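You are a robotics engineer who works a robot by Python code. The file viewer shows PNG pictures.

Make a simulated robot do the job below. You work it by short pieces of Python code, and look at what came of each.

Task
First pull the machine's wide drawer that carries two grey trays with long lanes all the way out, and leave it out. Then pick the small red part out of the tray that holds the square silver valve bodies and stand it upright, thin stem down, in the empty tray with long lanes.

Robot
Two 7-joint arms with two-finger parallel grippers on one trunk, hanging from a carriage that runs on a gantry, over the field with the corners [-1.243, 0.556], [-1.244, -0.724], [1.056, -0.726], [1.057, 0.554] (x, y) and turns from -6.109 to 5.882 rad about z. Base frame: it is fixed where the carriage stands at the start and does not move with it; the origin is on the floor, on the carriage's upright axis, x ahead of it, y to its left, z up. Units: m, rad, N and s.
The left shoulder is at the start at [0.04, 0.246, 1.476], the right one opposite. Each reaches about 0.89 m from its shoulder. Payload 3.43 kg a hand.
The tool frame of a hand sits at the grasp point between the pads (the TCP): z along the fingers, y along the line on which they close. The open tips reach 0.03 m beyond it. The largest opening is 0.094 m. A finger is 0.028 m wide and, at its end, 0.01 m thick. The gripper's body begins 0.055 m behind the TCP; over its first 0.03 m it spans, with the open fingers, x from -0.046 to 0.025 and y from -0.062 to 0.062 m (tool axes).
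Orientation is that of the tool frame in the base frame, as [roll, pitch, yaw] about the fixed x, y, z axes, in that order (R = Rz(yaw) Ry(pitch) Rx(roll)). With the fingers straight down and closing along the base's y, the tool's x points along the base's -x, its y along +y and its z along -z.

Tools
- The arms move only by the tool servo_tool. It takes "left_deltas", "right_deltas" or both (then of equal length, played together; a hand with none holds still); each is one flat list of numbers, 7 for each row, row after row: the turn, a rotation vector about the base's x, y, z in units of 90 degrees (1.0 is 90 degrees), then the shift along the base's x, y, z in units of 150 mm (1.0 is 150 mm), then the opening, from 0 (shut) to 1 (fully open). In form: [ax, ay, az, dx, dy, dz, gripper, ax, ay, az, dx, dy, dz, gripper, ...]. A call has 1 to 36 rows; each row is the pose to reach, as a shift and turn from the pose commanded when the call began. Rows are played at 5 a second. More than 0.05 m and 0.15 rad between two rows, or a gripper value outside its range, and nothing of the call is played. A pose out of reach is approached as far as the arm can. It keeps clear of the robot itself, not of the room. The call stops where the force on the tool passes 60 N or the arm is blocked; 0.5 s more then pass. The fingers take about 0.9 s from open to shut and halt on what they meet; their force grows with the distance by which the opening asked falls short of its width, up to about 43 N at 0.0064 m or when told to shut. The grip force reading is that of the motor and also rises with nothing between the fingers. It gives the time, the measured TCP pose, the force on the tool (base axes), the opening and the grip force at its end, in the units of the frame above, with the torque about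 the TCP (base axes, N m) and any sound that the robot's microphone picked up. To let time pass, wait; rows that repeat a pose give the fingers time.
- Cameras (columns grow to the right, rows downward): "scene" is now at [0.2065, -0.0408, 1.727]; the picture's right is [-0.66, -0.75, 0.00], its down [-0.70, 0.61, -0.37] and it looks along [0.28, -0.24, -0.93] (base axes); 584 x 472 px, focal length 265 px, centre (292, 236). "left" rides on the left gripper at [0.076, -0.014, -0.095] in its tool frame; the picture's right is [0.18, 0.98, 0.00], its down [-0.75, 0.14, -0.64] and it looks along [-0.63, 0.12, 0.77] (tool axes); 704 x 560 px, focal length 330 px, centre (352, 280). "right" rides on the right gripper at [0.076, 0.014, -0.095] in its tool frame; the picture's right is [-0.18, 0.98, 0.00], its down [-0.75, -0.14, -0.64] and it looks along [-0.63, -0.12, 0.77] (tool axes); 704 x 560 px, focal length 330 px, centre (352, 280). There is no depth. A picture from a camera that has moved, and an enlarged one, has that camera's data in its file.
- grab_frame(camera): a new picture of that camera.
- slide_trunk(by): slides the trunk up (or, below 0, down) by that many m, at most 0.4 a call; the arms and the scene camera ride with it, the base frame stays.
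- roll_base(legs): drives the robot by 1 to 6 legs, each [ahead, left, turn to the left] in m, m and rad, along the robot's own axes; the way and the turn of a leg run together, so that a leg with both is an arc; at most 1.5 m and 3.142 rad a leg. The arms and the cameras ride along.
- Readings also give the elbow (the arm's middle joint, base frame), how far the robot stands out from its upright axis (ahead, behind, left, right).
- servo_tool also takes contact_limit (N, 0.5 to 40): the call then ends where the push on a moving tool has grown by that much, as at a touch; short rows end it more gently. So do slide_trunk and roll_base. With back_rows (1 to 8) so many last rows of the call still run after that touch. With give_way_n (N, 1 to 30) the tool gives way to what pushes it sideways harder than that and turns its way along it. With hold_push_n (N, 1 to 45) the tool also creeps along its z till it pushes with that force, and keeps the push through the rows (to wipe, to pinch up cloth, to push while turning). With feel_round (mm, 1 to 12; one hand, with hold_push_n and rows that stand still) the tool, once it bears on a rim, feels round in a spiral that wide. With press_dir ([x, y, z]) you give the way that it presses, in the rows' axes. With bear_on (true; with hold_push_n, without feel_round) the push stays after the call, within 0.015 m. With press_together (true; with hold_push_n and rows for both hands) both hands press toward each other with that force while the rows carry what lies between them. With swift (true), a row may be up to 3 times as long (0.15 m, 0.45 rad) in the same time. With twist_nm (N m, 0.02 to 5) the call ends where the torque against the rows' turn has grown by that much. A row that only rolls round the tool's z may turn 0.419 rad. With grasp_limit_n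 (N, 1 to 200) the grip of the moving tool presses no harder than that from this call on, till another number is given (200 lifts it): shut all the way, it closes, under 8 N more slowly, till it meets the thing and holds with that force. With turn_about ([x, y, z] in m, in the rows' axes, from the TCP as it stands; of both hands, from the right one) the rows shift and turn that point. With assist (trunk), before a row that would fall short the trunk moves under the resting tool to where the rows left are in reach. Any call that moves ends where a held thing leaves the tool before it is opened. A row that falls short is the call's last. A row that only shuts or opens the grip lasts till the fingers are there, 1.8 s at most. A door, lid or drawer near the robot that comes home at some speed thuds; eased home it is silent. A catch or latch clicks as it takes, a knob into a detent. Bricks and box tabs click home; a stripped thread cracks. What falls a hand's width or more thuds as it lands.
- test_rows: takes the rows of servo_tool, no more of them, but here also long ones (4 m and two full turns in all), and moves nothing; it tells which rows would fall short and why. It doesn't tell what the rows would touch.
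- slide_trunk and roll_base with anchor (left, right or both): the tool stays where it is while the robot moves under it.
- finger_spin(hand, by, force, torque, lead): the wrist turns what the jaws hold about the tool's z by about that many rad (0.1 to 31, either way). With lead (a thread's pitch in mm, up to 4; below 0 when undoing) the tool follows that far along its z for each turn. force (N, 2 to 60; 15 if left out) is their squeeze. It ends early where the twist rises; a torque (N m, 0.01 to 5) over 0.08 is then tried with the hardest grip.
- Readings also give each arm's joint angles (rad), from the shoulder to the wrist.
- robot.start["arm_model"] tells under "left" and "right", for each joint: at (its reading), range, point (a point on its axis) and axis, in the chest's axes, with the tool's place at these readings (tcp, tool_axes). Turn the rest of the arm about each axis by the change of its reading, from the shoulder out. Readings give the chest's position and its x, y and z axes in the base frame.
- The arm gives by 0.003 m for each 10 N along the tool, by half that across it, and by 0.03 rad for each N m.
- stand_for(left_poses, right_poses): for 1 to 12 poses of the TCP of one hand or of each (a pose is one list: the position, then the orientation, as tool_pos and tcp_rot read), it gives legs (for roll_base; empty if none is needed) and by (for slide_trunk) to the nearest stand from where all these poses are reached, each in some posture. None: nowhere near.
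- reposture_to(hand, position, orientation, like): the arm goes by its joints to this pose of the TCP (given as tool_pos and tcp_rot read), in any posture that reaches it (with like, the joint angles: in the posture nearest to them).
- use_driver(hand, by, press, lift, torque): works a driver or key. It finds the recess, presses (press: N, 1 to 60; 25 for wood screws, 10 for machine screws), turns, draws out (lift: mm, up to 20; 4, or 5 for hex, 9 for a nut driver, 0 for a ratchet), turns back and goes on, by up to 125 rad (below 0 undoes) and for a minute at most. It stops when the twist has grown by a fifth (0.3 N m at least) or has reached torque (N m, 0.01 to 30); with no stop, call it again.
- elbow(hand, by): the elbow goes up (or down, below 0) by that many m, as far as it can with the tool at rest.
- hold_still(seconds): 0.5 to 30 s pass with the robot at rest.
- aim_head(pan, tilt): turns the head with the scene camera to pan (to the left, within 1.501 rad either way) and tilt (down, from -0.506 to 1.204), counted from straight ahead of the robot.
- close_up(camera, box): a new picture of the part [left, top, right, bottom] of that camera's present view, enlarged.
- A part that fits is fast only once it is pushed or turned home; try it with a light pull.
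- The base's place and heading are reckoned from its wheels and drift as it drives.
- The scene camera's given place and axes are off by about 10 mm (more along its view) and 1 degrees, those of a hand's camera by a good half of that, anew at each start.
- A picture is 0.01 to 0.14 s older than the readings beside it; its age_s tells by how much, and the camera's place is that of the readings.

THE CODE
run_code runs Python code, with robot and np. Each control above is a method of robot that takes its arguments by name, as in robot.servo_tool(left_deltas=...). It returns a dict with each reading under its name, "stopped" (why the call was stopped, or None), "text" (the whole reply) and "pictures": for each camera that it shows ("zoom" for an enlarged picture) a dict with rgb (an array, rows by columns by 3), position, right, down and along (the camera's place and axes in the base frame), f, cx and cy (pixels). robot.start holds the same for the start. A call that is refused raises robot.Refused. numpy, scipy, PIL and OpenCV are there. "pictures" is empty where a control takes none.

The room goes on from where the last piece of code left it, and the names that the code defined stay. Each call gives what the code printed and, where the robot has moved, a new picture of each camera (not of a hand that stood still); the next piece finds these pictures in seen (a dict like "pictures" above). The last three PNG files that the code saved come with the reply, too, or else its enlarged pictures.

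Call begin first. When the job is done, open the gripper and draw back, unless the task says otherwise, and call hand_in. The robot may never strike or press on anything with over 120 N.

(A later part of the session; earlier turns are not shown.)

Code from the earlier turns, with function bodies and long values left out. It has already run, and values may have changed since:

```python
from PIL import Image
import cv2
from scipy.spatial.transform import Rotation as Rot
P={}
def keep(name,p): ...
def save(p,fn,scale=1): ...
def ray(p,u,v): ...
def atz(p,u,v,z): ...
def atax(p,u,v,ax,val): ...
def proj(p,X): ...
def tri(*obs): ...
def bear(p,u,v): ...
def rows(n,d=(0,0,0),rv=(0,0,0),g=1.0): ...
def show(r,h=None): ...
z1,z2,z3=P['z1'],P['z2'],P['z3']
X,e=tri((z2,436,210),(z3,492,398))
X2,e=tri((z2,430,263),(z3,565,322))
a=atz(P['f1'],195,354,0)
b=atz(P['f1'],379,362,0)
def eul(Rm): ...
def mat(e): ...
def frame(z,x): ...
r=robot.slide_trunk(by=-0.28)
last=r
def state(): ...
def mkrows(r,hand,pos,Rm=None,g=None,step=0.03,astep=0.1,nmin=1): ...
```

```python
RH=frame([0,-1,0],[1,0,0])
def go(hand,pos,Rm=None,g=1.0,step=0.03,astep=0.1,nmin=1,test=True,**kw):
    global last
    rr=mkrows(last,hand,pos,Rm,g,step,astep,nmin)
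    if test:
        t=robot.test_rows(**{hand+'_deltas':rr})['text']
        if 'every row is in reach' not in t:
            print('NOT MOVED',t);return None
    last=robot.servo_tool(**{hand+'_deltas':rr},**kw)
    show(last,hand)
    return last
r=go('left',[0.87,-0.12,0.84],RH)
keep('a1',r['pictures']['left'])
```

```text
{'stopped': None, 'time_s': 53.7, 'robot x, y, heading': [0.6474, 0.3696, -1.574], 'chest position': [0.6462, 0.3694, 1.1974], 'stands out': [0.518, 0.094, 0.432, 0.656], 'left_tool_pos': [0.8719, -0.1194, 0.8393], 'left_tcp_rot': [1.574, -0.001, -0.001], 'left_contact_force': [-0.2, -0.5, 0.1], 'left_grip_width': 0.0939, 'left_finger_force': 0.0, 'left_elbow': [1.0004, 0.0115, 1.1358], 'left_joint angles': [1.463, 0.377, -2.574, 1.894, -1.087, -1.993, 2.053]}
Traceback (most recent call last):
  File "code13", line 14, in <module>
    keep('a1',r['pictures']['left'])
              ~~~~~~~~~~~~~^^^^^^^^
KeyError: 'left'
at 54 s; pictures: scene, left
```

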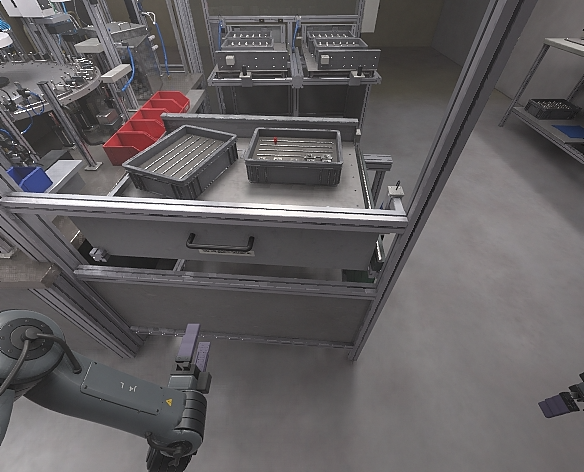

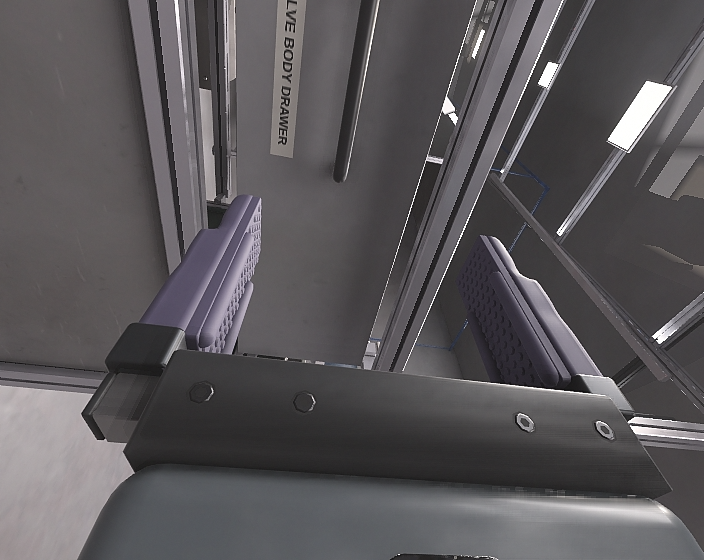

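```python
keep('a1',seen['left'])
AM=robot.start['arm_model']
def fk(hand,q,pts=False):
    m=AM[hand];Rm=np.eye(3);t=np.zeros(3);out=[]
    for i in range(7):
        ax=np.array(m['axis'][i]);ax=ax/np.linalg.norm(ax);p=np.array(m['point'][i])
        out.append(Rm@p+t)
        Ri=Rot.from_rotvec(ax*(q[i]-m['at'][i])).as_matrix()
        t=t+Rm@(p-Ri@p);Rm=Rm@Ri
    tcp=Rm@np.array(m['tcp'])+t;Rt=Rm@np.array(m['tool_axes']).T
    return (tcp,Rt,np.array(out)) if pts else (tcp,Rt)
def chest(r): return np.array(r['chest position']),np.array(r['chest axes']).T
c,C=chest(last)
t,Rt,pp=fk('left',last['left_joint angles'],True);print(c+C@t,eul(C@Rt),c+C@pp[3])
from scipy.optimize import least_squares
def ik(hand,pos,Rm,c,C,q0,w=0.0):
    rg=np.array(AM[hand]['range']);pl=C.T@(np.array(pos)-c);Rl=C.T@Rm
    mid=rg.mean(1);half=(rg[:,1]-rg[:,0])/2
    def f(q):
        t,Rt=fk(hand,q)
        return np.r_[(t-pl)*10,Rot.from_matrix(Rt@Rl.T).as_rotvec()*2,w*((q-mid)/half)**3]
    s=least_squares(f,np.clip(q0,rg[:,0]+1e-3,rg[:,1]-1e-3),bounds=(rg[:,0],rg[:,1]),max_nfev=60)
    e=np.linalg.norm(s.fun[:6]);marg=np.min(np.minimum(s.x-rg[:,0],rg[:,1]-s.x))
    return s.x,e,marg
rng=np.random.default_rng(0)
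def iks(hand,pos,Rm,c,C,n=10):
    rg=np.array(AM[hand]['range']);sol=[]
    for i in range(n):
        q,e,m=ik(hand,pos,Rm,c,C,rng.uniform(rg[:,0],rg[:,1]),0.03)
        if e<0.02 and not any(np.linalg.norm(q-s[0])<0.3 for s in sol):
            sol.append((q,e,m,c+C@fk(hand,q,True)[2][3]))
    return sol
for sx in (1,-1):
  for y in (-0.25,-0.05,0.1):
    for q,e,m,el in iks('left',[0.87,y,0.84],frame([0,-1,0],[sx,0,0]),c,C,8):
        print(sx,y,q.round(2),round(m,2),el.round(2))
```

```text
[ 0.87113824 -0.11958935  0.83935219] [1.57527193949156, 0.003949598431517876, -0.0027233109364093178] [0.99986081 0.0113182  1.13660577]
1 -0.25 [ 0.12  0.4  -0.57  1.59  0.53 -0.13 -1.18] 0.8 [1.01 0.26 0.88]
1 -0.25 [ 0.4   0.63 -1.11  1.55  0.86 -0.31 -0.89] 0.61 [1.07 0.2  0.94]
1 -0.05 [-0.37  0.59 -0.66  2.06  0.83 -0.02 -1.32] 0.45 [1.07 0.41 0.92]
1 -0.05 [ 2.92  2.43  2.25  2.04  1.02 -0.08 -1.25] 0.05 [1.1  0.37 0.93]
1 0.1 [-0.72  0.7  -0.8   2.21  1.05  0.28 -1.37] 0.31 [1.09 0.49 0.98]
-1 -0.25 [ 0.17  0.46 -0.69  1.58  0.62 -0.17  2.03] 0.85 [1.03 0.25 0.89]
-1 -0.25 [ 0.06  0.29 -0.42  1.6   0.41 -0.09  1.85] 0.7 [0.98 0.28 0.87]
-1 -0.05 [-0.4   0.56 -0.61  2.07  0.78 -0.01  1.81] 0.45 [1.06 0.42 0.91]
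-1 -0.05 [ 2.92  2.43  2.26  2.05  1.02 -0.08  1.89] 0.05 [1.09 0.37 0.93]
-1 0.1 [-0.73  0.69 -0.79  2.21  1.04  0.28  1.77] 0.31 [1.09 0.49 0.98]
at 54 s; pictures: none, as the robot has not moved
```

```python
last=robot.roll_base(legs=[[-0.15,0,0]])
c,C=chest(last)
q,e,m=ik('left',[0.87,-0.02,0.84],RH,c,C,[-0.1,0.5,-0.6,1.8,0.7,-0.05,-1.25],0.03);print(q.round(2),e,m)
try:
    last=robot.reposture_to(hand='left',position=[0.87,-0.02,0.84],orientation=eul(RH),like=[float(x) for x in q])
    show(last)
except robot.Refused as ex: print(ex)
```

```text
[-0.06  0.5  -0.64  1.82  0.68 -0.14 -1.22] 3.65086484942903e-05 0.6952735173154236
{'stopped': None, 'time_s': 61.0, 'robot x, y, heading': [0.6438, 0.5159, -1.573], 'chest position': [0.6485, 0.5172, 1.1976], 'stands out': [0.567, 0.094, 0.477, 0.656], 'left_tool_pos': [0.8697, -0.0188, 0.8408], 'left_tcp_rot': [1.575, 0.0, 0.0], 'left_contact_force': [-0.7, 0.3, 0.6], 'left_grip_width': 0.0939, 'left_finger_force': 0.1, 'left_elbow': [1.0435, 0.4691, 0.8924], 'left_joint angles': [-0.054, 0.513, -0.654, 1.817, 0.689, -0.148, -1.213], 'right_tool_pos': [0.052, 0.1477, 0.8307], 'right_tcp_rot': [3.141, 0.0, 1.567], 'right_contact_force': [0.0, 0.6, 0.5], 'right_grip_width': 0.0939, 'right_finger_force': 0.0, 'right_elbow': [0.0709, 0.4236, 1.1577], 'right_joint angles': [0.607, 1.445, -0.808, 1.515, -1.368, -0.093, 1.588]}
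at 61 s; pictures: scene, right, left
```

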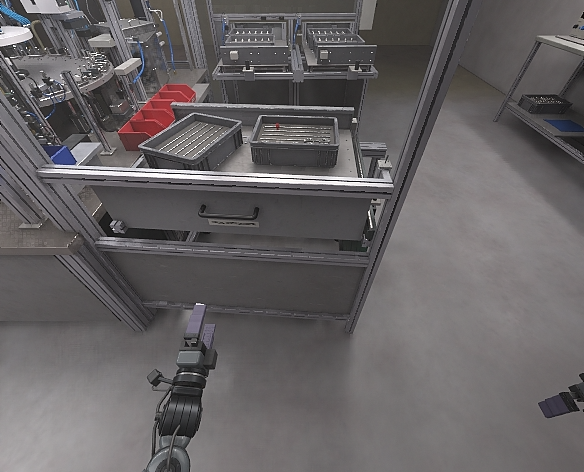

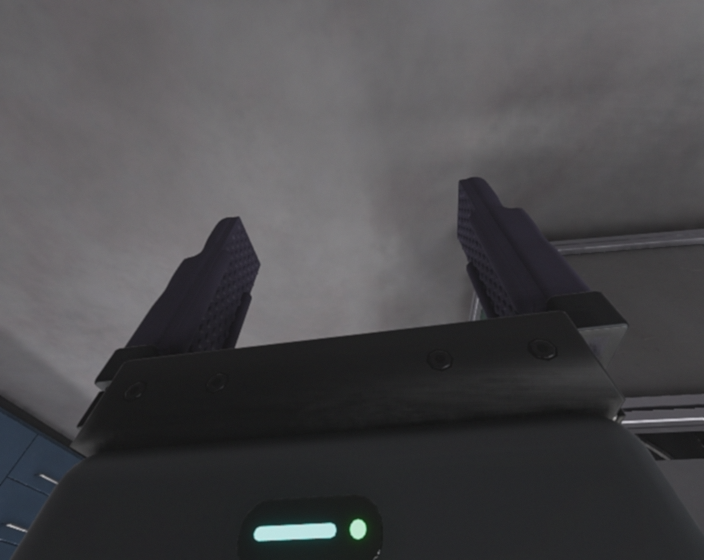

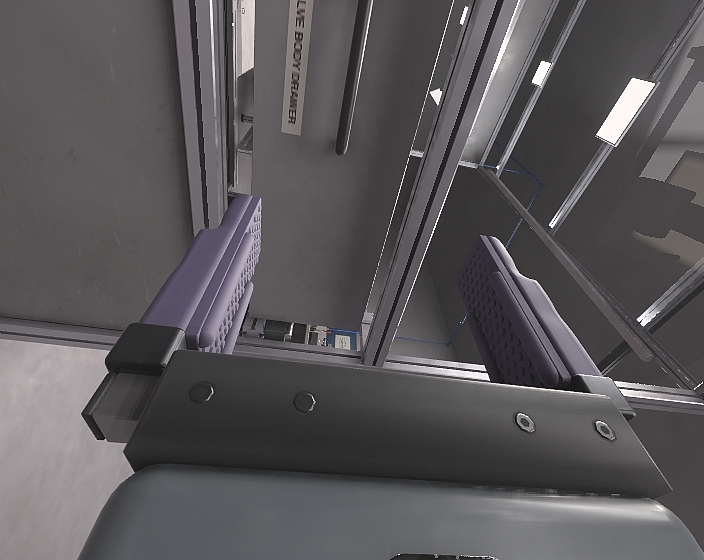

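```python
def pic(cam,name):
    return keep(name,robot.grab_frame(camera=cam)['pictures'][cam])
last=robot.roll_base(legs=[[0.26,0,0]])
show(last,'left')
go('left',[0.89,-0.27,0.90],RH); save(pic('left','a2'),'a2.png')
go('left',[0.89,-0.27,0.78],RH); save(pic('left','a3'),'a3.png')
go('left',[0.97,-0.27,0.84],RH); save(pic('left','a4'),'a4.png')
```

```text
{'stopped': None, 'time_s': 63.2, 'robot x, y, heading': [0.6477, 0.261, -1.569], 'chest position': [0.6472, 0.2557, 1.1971], 'stands out': [0.568, 0.094, 0.477, 0.656], 'left_tool_pos': [0.8723, -0.2811, 0.8397], 'left_tcp_rot': [1.573, 0.001, 0.003], 'left_contact_force': [0.2, 0.1, 0.1], 'left_grip_width': 0.0939, 'left_finger_force': 0.0, 'left_elbow': [1.0442, 0.2067, 0.8899], 'left_joint angles': [-0.052, 0.513, -0.654, 1.817, 0.689, -0.148, -1.213]}
{'stopped': None, 'time_s': 64.3, 'robot x, y, heading': [0.6478, 0.2606, -1.569], 'chest position': [0.6474, 0.2561, 1.1971], 'stands out': [0.556, 0.094, 0.507, 0.656], 'left_tool_pos': [0.8894, -0.2688, 0.9014], 'left_tcp_rot': [1.577, 0.0, 0.003], 'left_contact_force': [-0.2, 0.0, -0.1], 'left_grip_width': 0.0939, 'left_finger_force': 0.0, 'left_elbow': [1.0734, 0.2165, 0.9093], 'left_joint angles': [-0.089, 0.611, -0.595, 2.023, 0.677, -0.291, -1.236]}
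{'stopped': None, 'time_s': 65.8, 'robot x, y, heading': [0.6477, 0.2607, -1.569], 'chest position': [0.6474, 0.256, 1.1971], 'stands out': [0.558, 0.094, 0.47, 0.656], 'left_tool_pos': [0.89, -0.2709, 0.7791], 'left_tcp_rot': [1.564, 0.0, 0.004], 'left_contact_force': [0.4, 0.3, 0.2], 'left_grip_width': 0.0939, 'left_finger_force': 0.1, 'left_elbow': [1.0331, 0.2125, 0.8887], 'left_joint angles': [-0.077, 0.483, -0.649, 1.634, 0.689, 0.026, -1.126]}
{'stopped': None, 'time_s': 67.0, 'robot x, y, heading': [0.6478, 0.2606, -1.569], 'chest position': [0.6472, 0.2561, 1.1971], 'stands out': [0.557, 0.094, 0.544, 0.656], 'left_tool_pos': [0.9701, -0.2702, 0.8389], 'left_tcp_rot': [1.575, 0.0, -0.006], 'left_contact_force': [-0.7, -0.3, 1.2], 'left_grip_width': 0.0939, 'left_finger_force': 0.1, 'left_elbow': [1.1069, 0.229, 0.9341], 'left_joint angles': [-0.157, 0.726, -0.511, 1.827, 0.607, -0.093, -0.986]}
at 67 s; pictures: scene, right, left, a2.png, a3.png, a4.png
```

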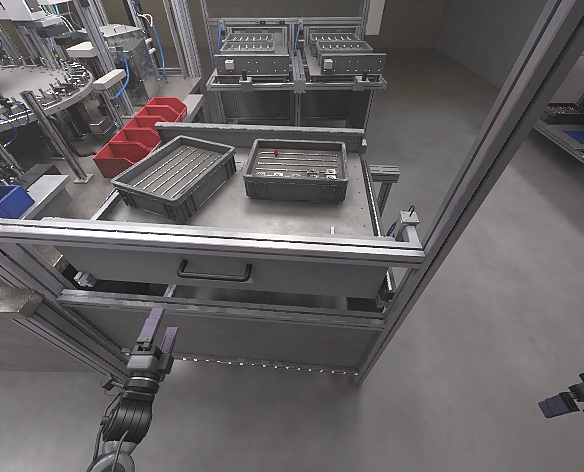

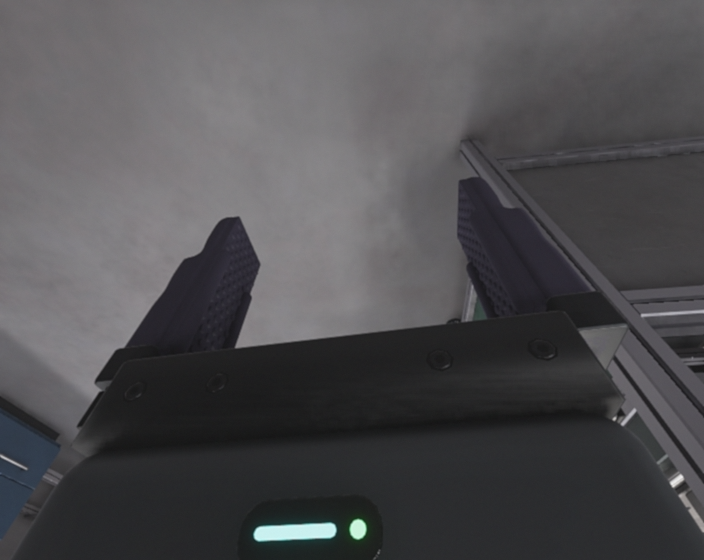

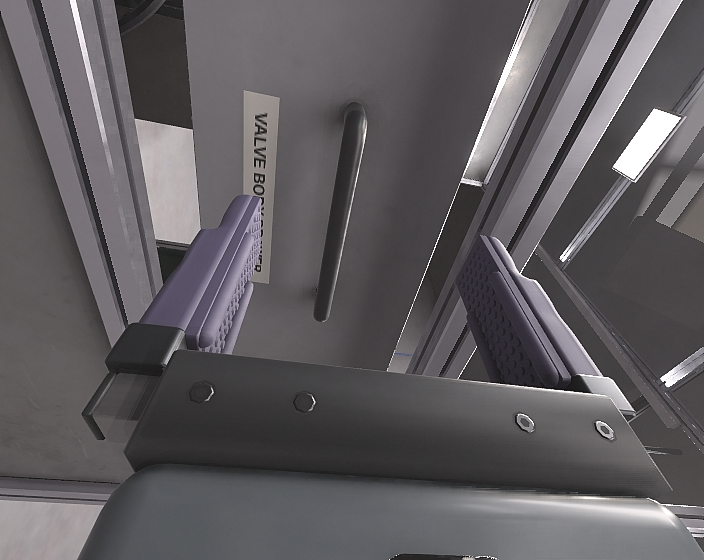

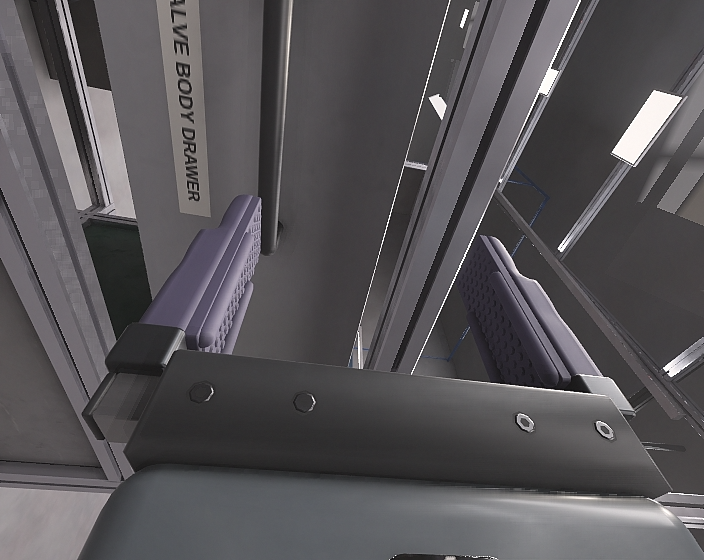

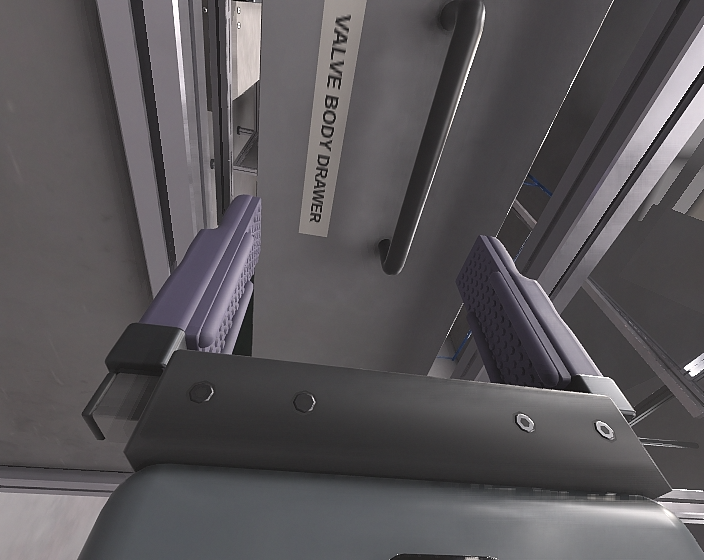

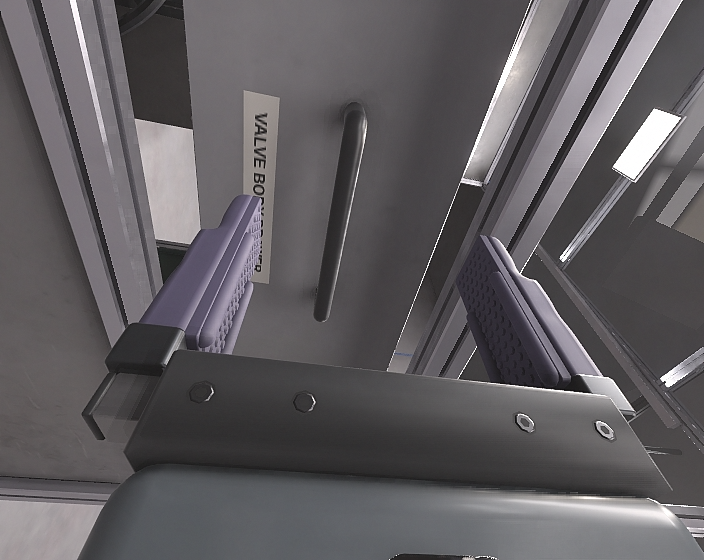

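```python
a2,a3,a4=P['a2'],P['a3'],P['a4']
print('label corner',tri((a2,211,217),(a3,327,237),(a4,269,283)))
print('bar end -x',tri((a2,268,246),(a3,393,266),(a4,321,314)))
print('bar end +x',tri((a3,471,10),(a4,356,120)))
def linefit(obs):
    # obs: list of (p,(u1,v1),(u2,v2)) -> 3D line as intersection of planes
    N=[];D=[]
    for p,a,b in obs:
        o,d1=ray(p,*a);_,d2=ray(p,*b);n=np.cross(d1,d2);n/=np.linalg.norm(n);N.append(n);D.append(n@o)
    return np.array(N),np.array(D)
N,D=linefit([(a2,(279,5),(269,200)),(a3,(463,40),(401,240)),(a4,(353,140),(324,295))])
for x in (0.8,0.875,0.95):
    s_=np.linalg.lstsq(N[:,1:],D-N[:,0]*x,rcond=None);print('bar',x,s_[0],s_[1])
N,D=linefit([(a2,(445,3),(365,305)),(a3,(610,5),(435,360)),(a4,(525,5),(390,365))])
for x in (0.5,0.875):
    s_=np.linalg.lstsq(N[:,1:],D-N[:,0]*x,rcond=None);print('front top edge',x,s_[0],s_[1])
```

```text
label corner (array([ 0.7736, -0.476 ,  0.7738]), [0.0004, 0.0003, 0.0003])
bar end -x (array([ 0.7804, -0.4309,  0.8399]), [0.0008, 0.0005, 0.001])
bar end +x (array([ 0.9771, -0.4532,  0.8409]), [0.0004, 0.0004])
bar 0.8 [-0.43231546  0.83938264] [3.01004055e-08]
bar 0.875 [-0.43890399  0.83990832] [2.36712049e-10]
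bar 0.95 [-0.44549251  0.840434  ] [4.17244283e-08]
front top edge 0.5 [-0.46066929  0.95659657] [6.25661887e-06]
front top edge 0.875 [-0.48455061  0.95354469] [5.15625431e-07]
at 67 s; pictures: none, as the robot has not moved
```

```python
def lsd_dirs(p,guess,tol=8,minlen=60):
    g=cv2.cvtColor(np.asarray(p['rgb']).astype(np.uint8),cv2.COLOR_RGB2GRAY)
    L=cv2.createLineSegmentDetector().detect(g)[0].reshape(-1,4)
    out=[]
    for x1,y1,x2,y2 in L:
        l=np.hypot(x2-x1,y2-y1)
        if l<minlen: continue
        n=np.cross(ray(p,x1+.5,y1+.5)[1],ray(p,x2+.5,y2+.5)[1]);n/=np.linalg.norm(n)
        if abs(n@guess)<np.sin(np.radians(tol)): out.append((n,l))
    return out
def vp(ps,guess,minlen=60):
    guess=np.array(guess,float);guess/=np.linalg.norm(guess)
    S=sum([lsd_dirs(p,guess,6,minlen) for p in ps],[])
    N=np.array([s[0] for s in S]);w=np.array([s[1] for s in S]);d=guess
    for sc in (0.05,0.03,0.02,0.01,0.005,0.005):
        ww=w/(1+((N@d)/sc)**2)**1
        d=np.linalg.svd(N*ww[:,None])[2][-1];d*=np.sign(d@guess)
    return d.round(4),round(np.degrees(np.arctan2(d[1],d[0])),2),len(S)
for p in (a2,a3,a4): print(vp([p],[1,-0.06,0]), vp([p],[0,0,1])[0])
print('scene',vp([seen['scene']],[1,-0.06,0],40),vp([seen['scene']],[0,0,1],40)[0],vp([seen['scene']],[0.06,1,0],25))
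print('start',vp([P['s0_scene'],P['h0'],P['h1'],P['h2']],[1,0,0],40),vp([P['s0_left']],[1,0,0],40),vp([P['r1']],[0,1,0],40))
```

```text
(array([ 0.9968, -0.08  ,  0.0076]), np.float64(-4.59), 54) [-4.0e-04 -7.5e-03  1.0e+00]
(array([ 0.9966, -0.0815,  0.0068]), np.float64(-4.68), 33) [-0.0255 -0.0145  0.9996]
(array([ 0.9967, -0.0805,  0.0054]), np.float64(-4.62), 43) [-0.0058 -0.0093  0.9999]
scene (array([ 0.9963, -0.0859, -0.0054]), np.float64(-4.93), 62) [-2.000e-04  1.250e-02  9.999e-01] (array([ 0.0838,  0.9965, -0.0028]), np.float64(85.19), 16)
start (array([ 0.9967, -0.0808,  0.009 ]), np.float64(-4.64), 127) (array([ 0.9968, -0.0798,  0.0099]), np.float64(-4.58), 38) (array([ 0.0874,  0.9957, -0.0322]), np.float64(84.98), 52)
at 67 s; pictures: none, as the robot has not moved
```

```python
ang=np.radians(-4.7)
U=np.array([-np.sin(ang),np.cos(ang),0]);V=np.array([np.cos(ang),np.sin(ang),0]);Z=np.array([0,0,1.])
RH=frame(-U,V)
go('left',[0.92,-0.22,0.84],mat(last['left_tcp_rot']))
last=robot.roll_base(legs=[[0,0,(-np.pi/2+ang)-last['robot x, y, heading'][2]],[0.07,0.03,0]]);show(last,'left')
bar=np.array([0.879,-0.440,0.840])
go('left',bar+U*0.09,RH,g=0.7)
p=pic('left','a5')
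im=np.asarray(p['rgb']).astype(np.uint8).copy()
for t in np.linspace(-0.1,0.1,9):
    u,v=proj(p,bar+V*t);cv2.circle(im,(int(u),int(v)),2,(0,255,0),-1)
Image.fromarray(im).save('o.png')
```

```text
{'stopped': None, 'time_s': 68.0, 'robot x, y, heading': [0.6477, 0.2607, -1.569], 'chest position': [0.6466, 0.2574, 1.1969], 'stands out': [0.505, 0.094, 0.531, 0.656], 'left_tool_pos': [0.9214, -0.2179, 0.8426], 'left_tcp_rot': [1.574, -0.001, -0.004], 'left_contact_force': [-0.3, -0.3, 0.2], 'left_grip_width': 0.0939, 'left_finger_force': 0.0, 'left_elbow': [1.0952, 0.2594, 0.9262], 'left_joint angles': [-0.251, 0.688, -0.597, 1.969, 0.74, -0.098, -1.138]}
{'stopped': None, 'time_s': 70.0, 'robot x, y, heading': [0.6686, 0.1832, -1.653], 'chest position': [0.6723, 0.1865, 1.197], 'stands out': [0.505, 0.094, 0.53, 0.656], 'left_tool_pos': [0.9051, -0.3113, 0.8419], 'left_tcp_rot': [1.572, 0.0, -0.088], 'left_contact_force': [-0.5, 0.9, -0.7], 'left_grip_width': 0.0939, 'left_finger_force': 0.0, 'left_elbow': [1.1154, 0.1507, 0.9242], 'left_joint angles': [-0.251, 0.686, -0.597, 1.967, 0.738, -0.098, -1.138]}
{'stopped': None, 'time_s': 71.4, 'robot x, y, heading': [0.6687, 0.183, -1.653], 'chest position': [0.672, 0.1847, 1.1965], 'stands out': [0.545, 0.094, 0.507, 0.656], 'left_tool_pos': [0.8847, -0.3494, 0.8394], 'left_tcp_rot': [1.574, 0.001, -0.082], 'left_contact_force': [0.5, 0.1, -0.2], 'left_grip_width': 0.066, 'left_finger_force': 0.2, 'left_elbow': [1.0911, 0.1206, 0.9073], 'left_joint angles': [-0.133, 0.604, -0.611, 1.874, 0.689, -0.129, -1.155]}
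at 71 s; pictures: scene, right, left, o.png
```

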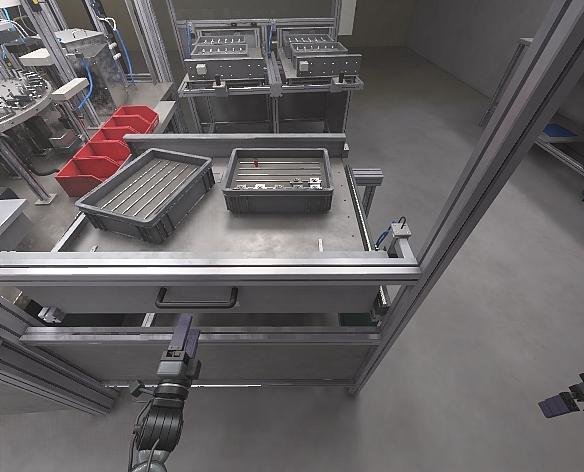

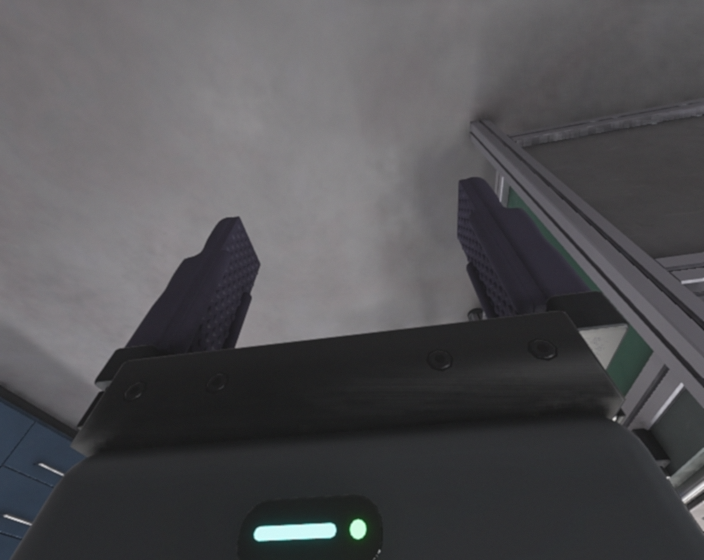

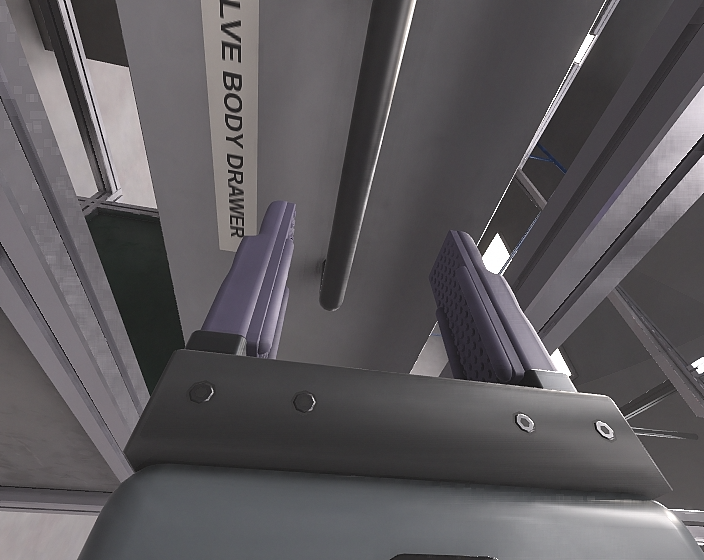

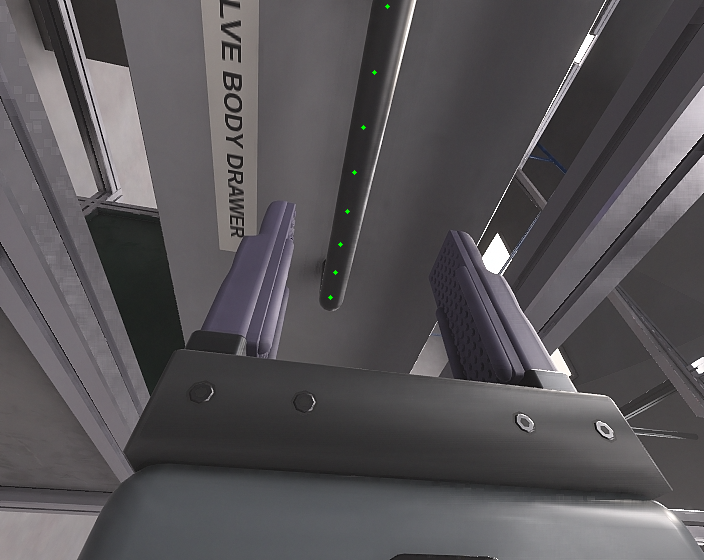

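```python
bar[2]=0.8405
go('left',bar-U*0.002,RH,g=0.7,step=0.015,contact_limit=6)
p=pic('left','a6')
im=np.asarray(p['rgb']).astype(np.uint8).copy()
for t in np.linspace(-0.1,0.1,9):
    u,v=proj(p,bar+V*t);cv2.circle(im,(int(u),int(v)),2,(0,255,0),-1)
T=np.array(last['left_tool_pos']);Rt=mat(last['left_tcp_rot'])
for sy in (-1,1):
    for zz in (0,0.03):
        for xx in (-0.007,0.007):
            u,v=proj(p,T+Rt@np.array([xx,sy*0.033,zz]));cv2.circle(im,(int(u),int(v)),2,(255,0,0),-1)
Image.fromarray(im).save('o.png')
```

```text
{'stopped': None, 'time_s': 75.5, 'robot x, y, heading': [0.6687, 0.183, -1.653], 'chest position': [0.6718, 0.1846, 1.1965], 'stands out': [0.639, 0.094, 0.479, 0.656], 'left_tool_pos': [0.8798, -0.4429, 0.8428], 'left_tcp_rot': [1.574, 0.001, -0.08], 'left_contact_force': [0.0, -0.2, -1.4], 'left_grip_width': 0.066, 'left_finger_force': 0.1, 'left_elbow': [1.0585, 0.0557, 0.8982], 'left_joint angles': [0.103, 0.51, -0.593, 1.634, 0.55, -0.147, -1.093]}
at 76 s; pictures: scene, left, o.png
```

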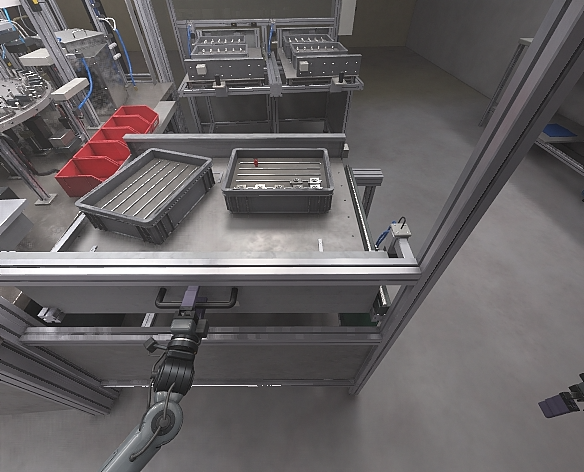

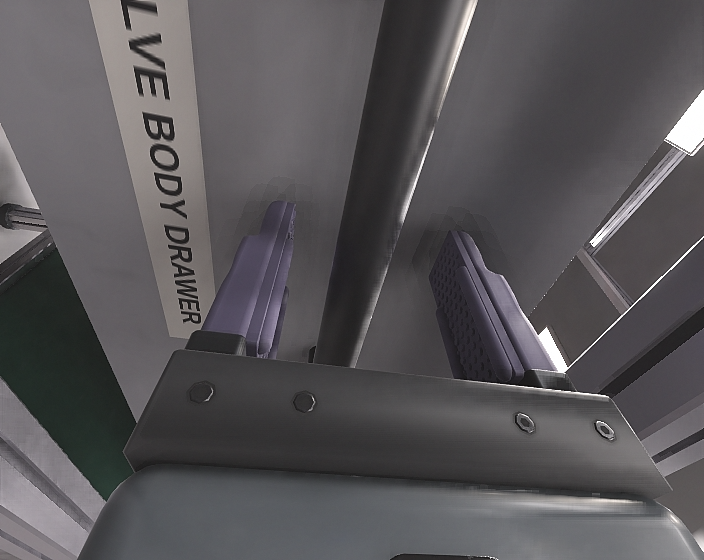

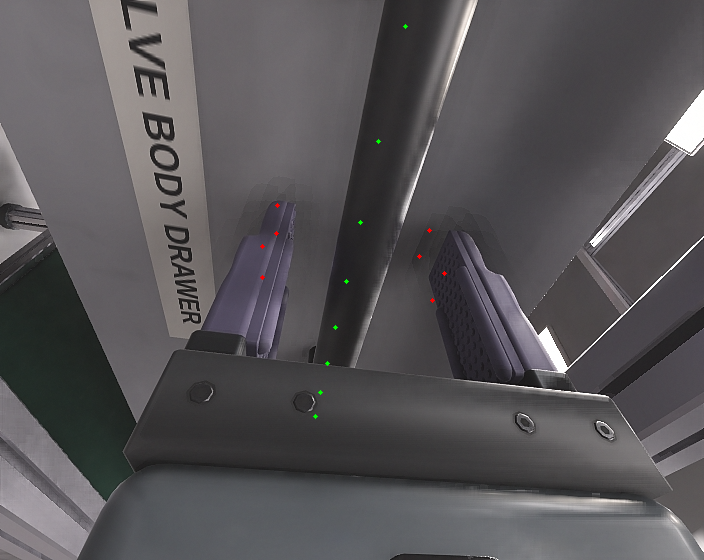

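```python
def step(hand,d=(0,0,0),g=1.0,n=1,rv=(0,0,0),extra=0,quiet=False,**kw):
    global last
    rr=rows(n,d,rv,g);rr+=rr[-7:]*extra
    last=robot.servo_tool(**{hand+'_deltas':rr},**kw)
    if not quiet: show(last,hand)
    return last
step('left',(0,0,-0.004),g=0.4,n=2,extra=2)
step('left',g=0.0,extra=3)
print(last['text'])
```

```text
{'stopped': None, 'time_s': 76.4, 'robot x, y, heading': [0.6687, 0.183, -1.653], 'chest position': [0.6718, 0.1846, 1.1965], 'stands out': [0.639, 0.094, 0.476, 0.656], 'left_tool_pos': [0.879, -0.4434, 0.8361], 'left_tcp_rot': [1.564, 0.001, -0.08], 'left_contact_force': [0.1, 0.8, 0.7], 'left_grip_width': 0.0382, 'left_finger_force': 0.1, 'left_elbow': [1.0543, 0.0533, 0.8967], 'left_joint angles': [0.105, 0.503, -0.597, 1.613, 0.555, -0.124, -1.091]}
{'stopped': None, 'time_s': 77.8, 'robot x, y, heading': [0.6687, 0.183, -1.653], 'chest position': [0.6717, 0.1847, 1.1965], 'stands out': [0.638, 0.094, 0.476, 0.656], 'left_tool_pos': [0.8792, -0.4423, 0.835], 'left_tcp_rot': [1.579, -0.001, -0.081], 'left_contact_force': [0.4, -2.7, -2.4], 'left_grip_width': 0.0223, 'left_finger_force': 43.1, 'left_elbow': [1.0543, 0.0533, 0.8967], 'left_joint angles': [0.105, 0.503, -0.597, 1.611, 0.548, -0.133, -1.089]}
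time_s: 77.8
left_tool_pos: [0.8792, -0.4423, 0.835]
left_tcp_rot: [1.579, -0.001, -0.081]
left_contact_force: [0.4, -2.7, -2.4]
left_mean force: [0.11, -1.87, -1.88]
left_ft_torque: [0.03, 0.05, -0.05]
left_grip_width: 0.0223
left_finger_force: 43.1
left_joint angles: [0.105, 0.503, -0.597, 1.611, 0.548, -0.133, -1.089]
left_elbow: [1.0543, 0.0533, 0.8967]
right_tool_pos: [0.0492, -0.1364, 0.83]
right_tcp_rot: [3.141, 0.0, 1.487]
right_contact_force: [0.1, -1.2, -0.3]
right_mean force: [0.1, -0.11, -0.02]
right_ft_torque: [0.0, 0.01, -0.05]
right_grip_width: 0.0939
right_finger_force: 0.0
right_joint angles: [0.607, 1.447, -0.808, 1.517, -1.37, -0.091, 1.588]
right_elbow: [0.086, 0.1391, 1.1572]
left joints allow a turn about the tool's z of: [2.269, -3.665]
trunk travel left (down, up): [-0.35, 0.431]
robot x, y, heading: [0.6687, 0.183, -1.653]
stands out: [0.638, 0.094, 0.476, 0.656]
chest position: [0.6717, 0.1847, 1.1965]
chest axes: [[-0.0832, -0.9965, -0.0001], [0.9965, -0.0832, -0.0002], [0.0001, -0.0001, 1.0]]
head pan, tilt: [0.0, 0.798]
at 78 s; pictures: scene, left
```

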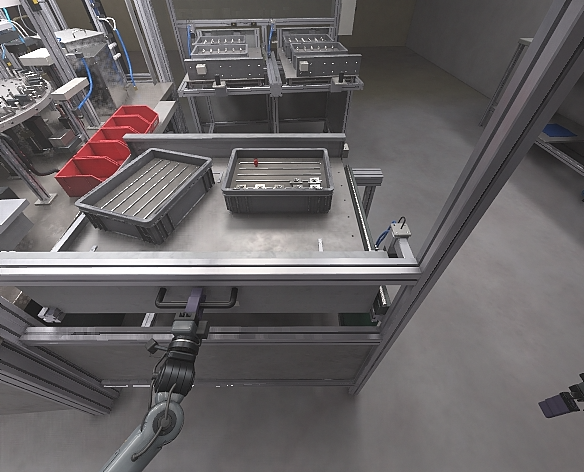

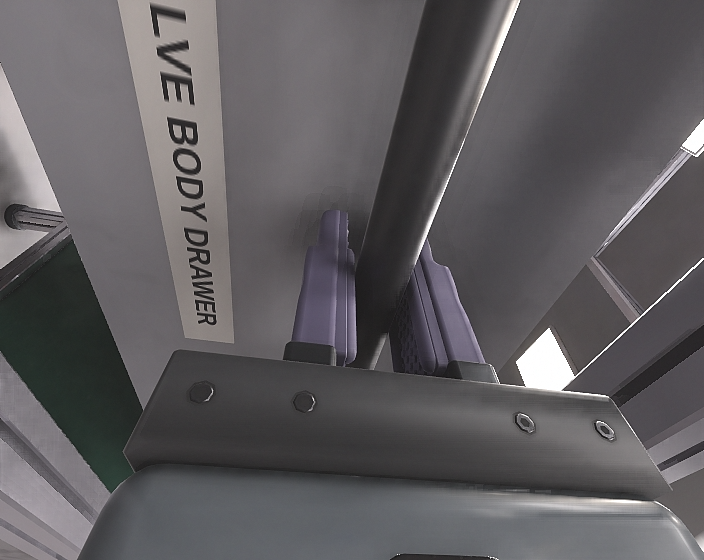

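```python
keep('pre_pull',seen['scene'])
step('left',U*0.04,g=0.0,n=10,contact_limit=30)
print(last['left_ft_torque'])
```

```text
{'stopped': None, 'time_s': 80.3, 'robot x, y, heading': [0.6687, 0.1831, -1.653], 'chest position': [0.6717, 0.1846, 1.1965], 'stands out': [0.6, 0.094, 0.488, 0.656], 'left_tool_pos': [0.8833, -0.4057, 0.833], 'left_tcp_rot': [1.571, -0.001, -0.08], 'left_contact_force': [0.6, -5.2, -4.9], 'left_grip_width': 0.0223, 'left_finger_force': 43.1, 'left_elbow': [1.0701, 0.085, 0.8963], 'left_joint angles': [0.005, 0.541, -0.599, 1.719, 0.604, -0.131, -1.115]}
[0.06, 0.01, -0.03]
at 80 s; pictures: scene, left
```

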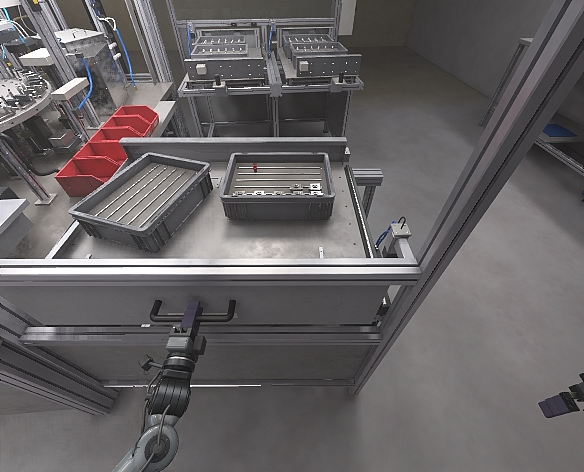

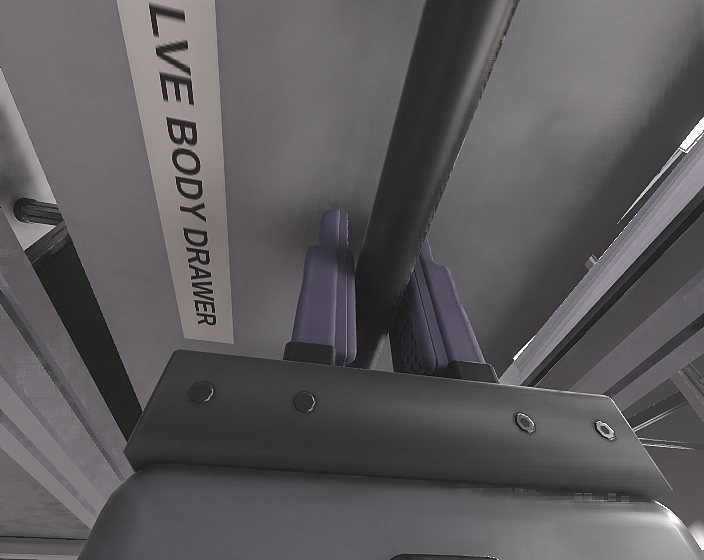

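```python
for i in range(2):
    f=np.array(last['left_contact_force'])
    corr=Z*np.clip(f[2]*0.0003,-0.002,0.002)+V*np.clip((f@V)*0.0003,-0.002,0.002)
    step('left',U*0.12+corr,g=0.0,n=24,contact_limit=25)
    if last['stopped'] or np.linalg.norm(last['left_contact_force'])>20: break
```

```text
{'stopped': None, 'time_s': 85.6, 'robot x, y, heading': [0.6687, 0.1831, -1.653], 'chest position': [0.6711, 0.1832, 1.1976], 'stands out': [0.482, 0.094, 0.521, 0.656], 'left_tool_pos': [0.8893, -0.2849, 0.8333], 'left_tcp_rot': [1.569, 0.001, -0.08], 'left_contact_force': [-1.9, -6.2, 0.2], 'left_grip_width': 0.0223, 'left_finger_force': 43.2, 'left_elbow': [1.1116, 0.1656, 0.924], 'left_joint angles': [-0.298, 0.66, -0.634, 1.988, 0.794, -0.059, -1.192]}
{'stopped': None, 'time_s': 90.9, 'robot x, y, heading': [0.6688, 0.1831, -1.653], 'chest position': [0.6711, 0.1833, 1.1975], 'stands out': [0.419, 0.168, 0.539, 0.656], 'left_tool_pos': [0.9, -0.1666, 0.8345], 'left_tcp_rot': [1.567, 0.0, -0.08], 'left_contact_force': [-0.5, -5.3, -1.6], 'left_grip_width': 0.0223, 'left_finger_force': 42.8, 'left_elbow': [1.1356, 0.2369, 0.9655], 'left_joint angles': [-0.611, 0.735, -0.681, 2.152, 0.969, 0.141, -1.26]}
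at 91 s; pictures: scene, left
```

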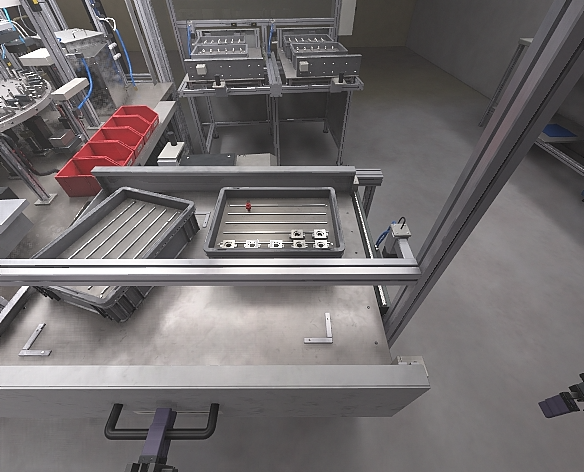

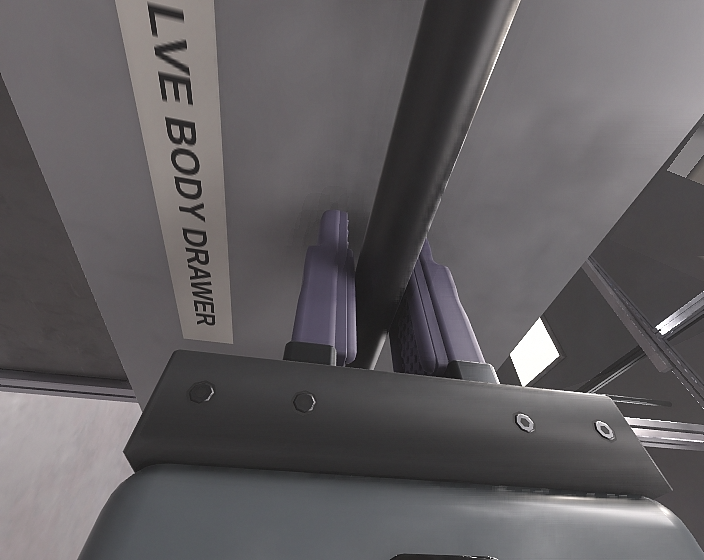

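```python
last=robot.roll_base(legs=[[-0.27,0,0]],anchor='left',contact_limit=25)
print(last['text'])
```

```text
time_s: 96.9
left_tool_pos: [0.9008, -0.1594, 0.8351]
left_tcp_rot: [1.565, 0.0, -0.082]
left_contact_force: [0.5, -7.7, -1.2]
left_ft_torque: [-0.13, 0.03, 0.11]
left_grip_width: 0.0223
left_finger_force: 42.5
left_joint angles: [0.087, 0.506, -0.602, 1.625, 0.571, -0.12, -1.094]
left_elbow: [1.0822, 0.3361, 0.8982]
right_tool_pos: [0.0703, 0.1448, 0.8293]
right_tcp_rot: [-3.141, 0.0, 1.482]
right_contact_force: [-0.9, -0.1, 0.1]
right_ft_torque: [-0.02, -0.01, 0.05]
right_grip_width: 0.0939
right_finger_force: 0.0
right_joint angles: [0.607, 1.447, -0.808, 1.515, -1.368, -0.093, 1.588]
right_elbow: [0.1105, 0.4194, 1.1561]
trunk travel left (down, up): [-0.35, 0.431]
robot x, y, heading: [0.6954, 0.4638, -1.659]
stands out: [0.632, 0.094, 0.478, 0.656]
chest position: [0.695, 0.4618, 1.197]
chest axes: [[-0.0881, -0.9961, 0.0006], [0.9961, -0.0881, 0.0], [0.0, 0.0006, 1.0]]
head pan, tilt: [0.0, 0.798]
at 97 s; pictures: scene, right, left
```

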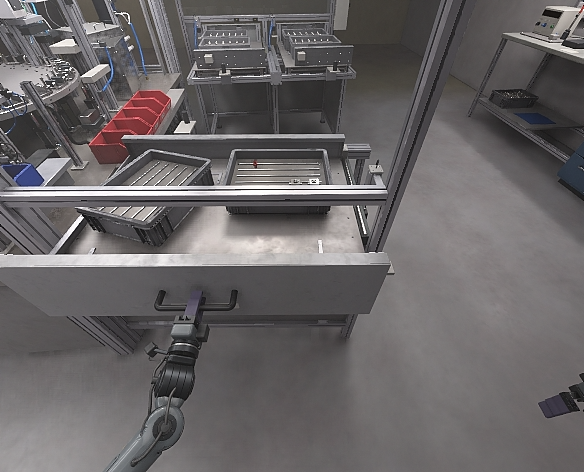

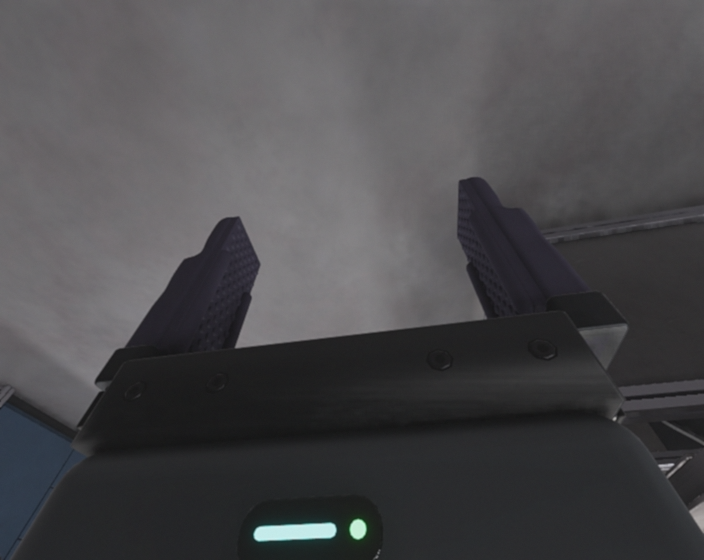

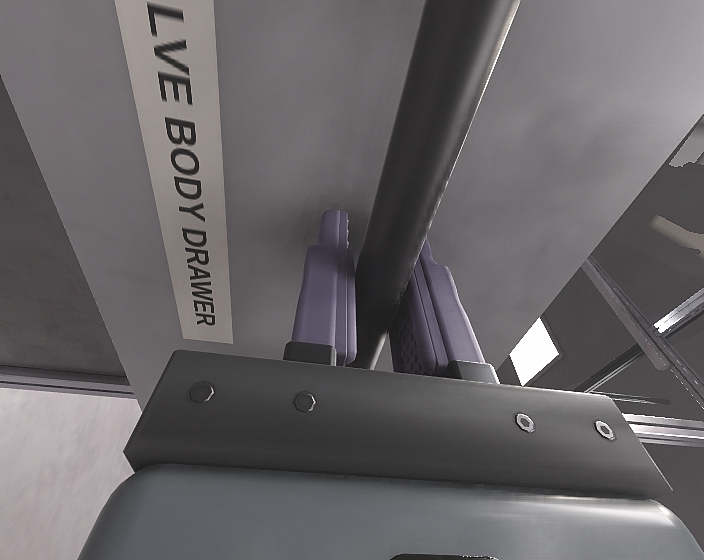

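```python
for i in range(2):
    f=np.array(last['left_contact_force'])
    corr=Z*np.clip(f[2]*0.0003,-0.002,0.002)+V*np.clip((f@V)*0.0003,-0.002,0.002)
    step('left',U*0.12+corr,g=0.0,n=30,contact_limit=14)
    if last['stopped'] or np.linalg.norm(last['left_contact_force'])>20: break
```

```text
{'stopped': None, 'time_s': 103.3, 'robot x, y, heading': [0.6954, 0.4638, -1.659], 'chest position': [0.6946, 0.4614, 1.1971], 'stands out': [0.515, 0.094, 0.509, 0.656], 'left_tool_pos': [0.9087, -0.0431, 0.8342], 'left_tcp_rot': [1.563, 0.001, -0.081], 'left_contact_force': [-2.5, -7.9, -0.9], 'left_grip_width': 0.0223, 'left_finger_force': 42.9, 'left_elbow': [1.1209, 0.4216, 0.912], 'left_joint angles': [-0.218, 0.616, -0.614, 1.92, 0.738, -0.08, -1.178]}
{'stopped': None, 'time_s': 109.8, 'robot x, y, heading': [0.6954, 0.4638, -1.659], 'chest position': [0.6941, 0.461, 1.1961], 'stands out': [0.419, 0.152, 0.53, 0.657], 'left_tool_pos': [0.9182, 0.0773, 0.8345], 'left_tcp_rot': [1.561, 0.001, -0.081], 'left_contact_force': [-4.4, -7.1, 0.5], 'left_grip_width': 0.0223, 'left_finger_force': 42.4, 'left_elbow': [1.1507, 0.4982, 0.9548], 'left_joint angles': [-0.532, 0.7, -0.651, 2.114, 0.911, 0.086, -1.253]}
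at 110 s; pictures: scene, left
```

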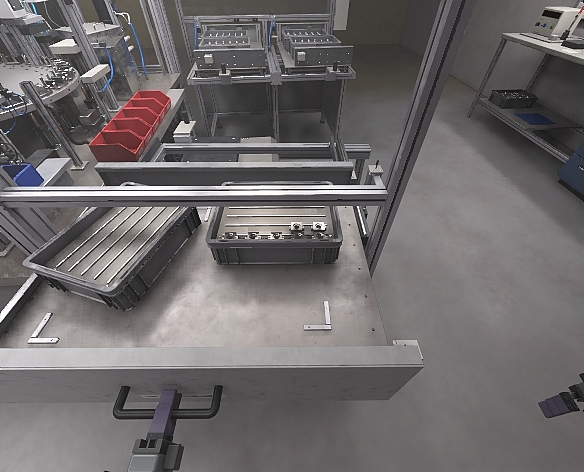

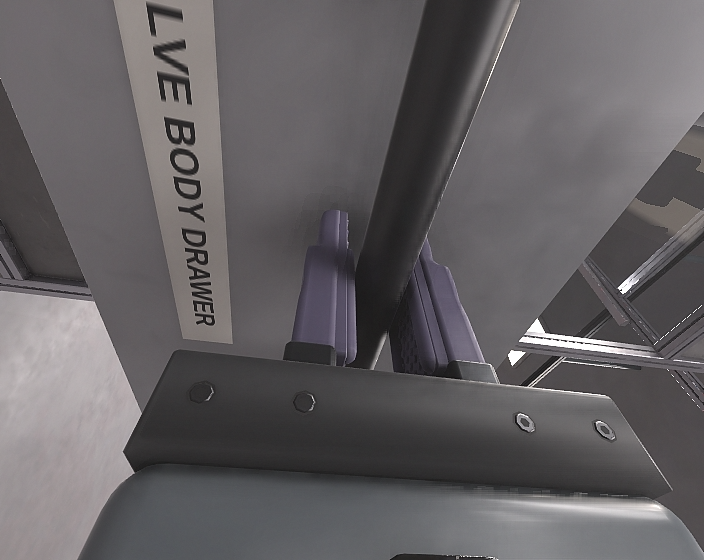

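```python
last=robot.roll_base(legs=[[-0.08,0,0]],anchor='left',contact_limit=25);show(last,'left')
robot.aim_head(pan=0.2,tilt=1.2)
for d in (0.1,0.2,0.3):
    print(d,robot.test_rows(left_deltas=rows(10,U*d,g=0.0))['text'])
```

```text
{'stopped': None, 'time_s': 111.9, 'robot x, y, heading': [0.6988, 0.5425, -1.656], 'chest position': [0.7022, 0.5414, 1.1984], 'stands out': [0.475, 0.096, 0.517, 0.657], 'left_tool_pos': [0.9182, 0.0775, 0.8345], 'left_tcp_rot': [1.561, 0.001, -0.081], 'left_contact_force': [-4.2, -4.8, 0.6], 'left_grip_width': 0.0223, 'left_finger_force': 43.0, 'left_elbow': [1.1379, 0.5257, 0.9215], 'left_joint angles': [-0.319, 0.648, -0.628, 1.995, 0.801, -0.038, -1.208]}
0.1 every row is in reach
0.2 every row is in reach
0.3 every row is in reach
at 113 s; pictures: scene, right
```

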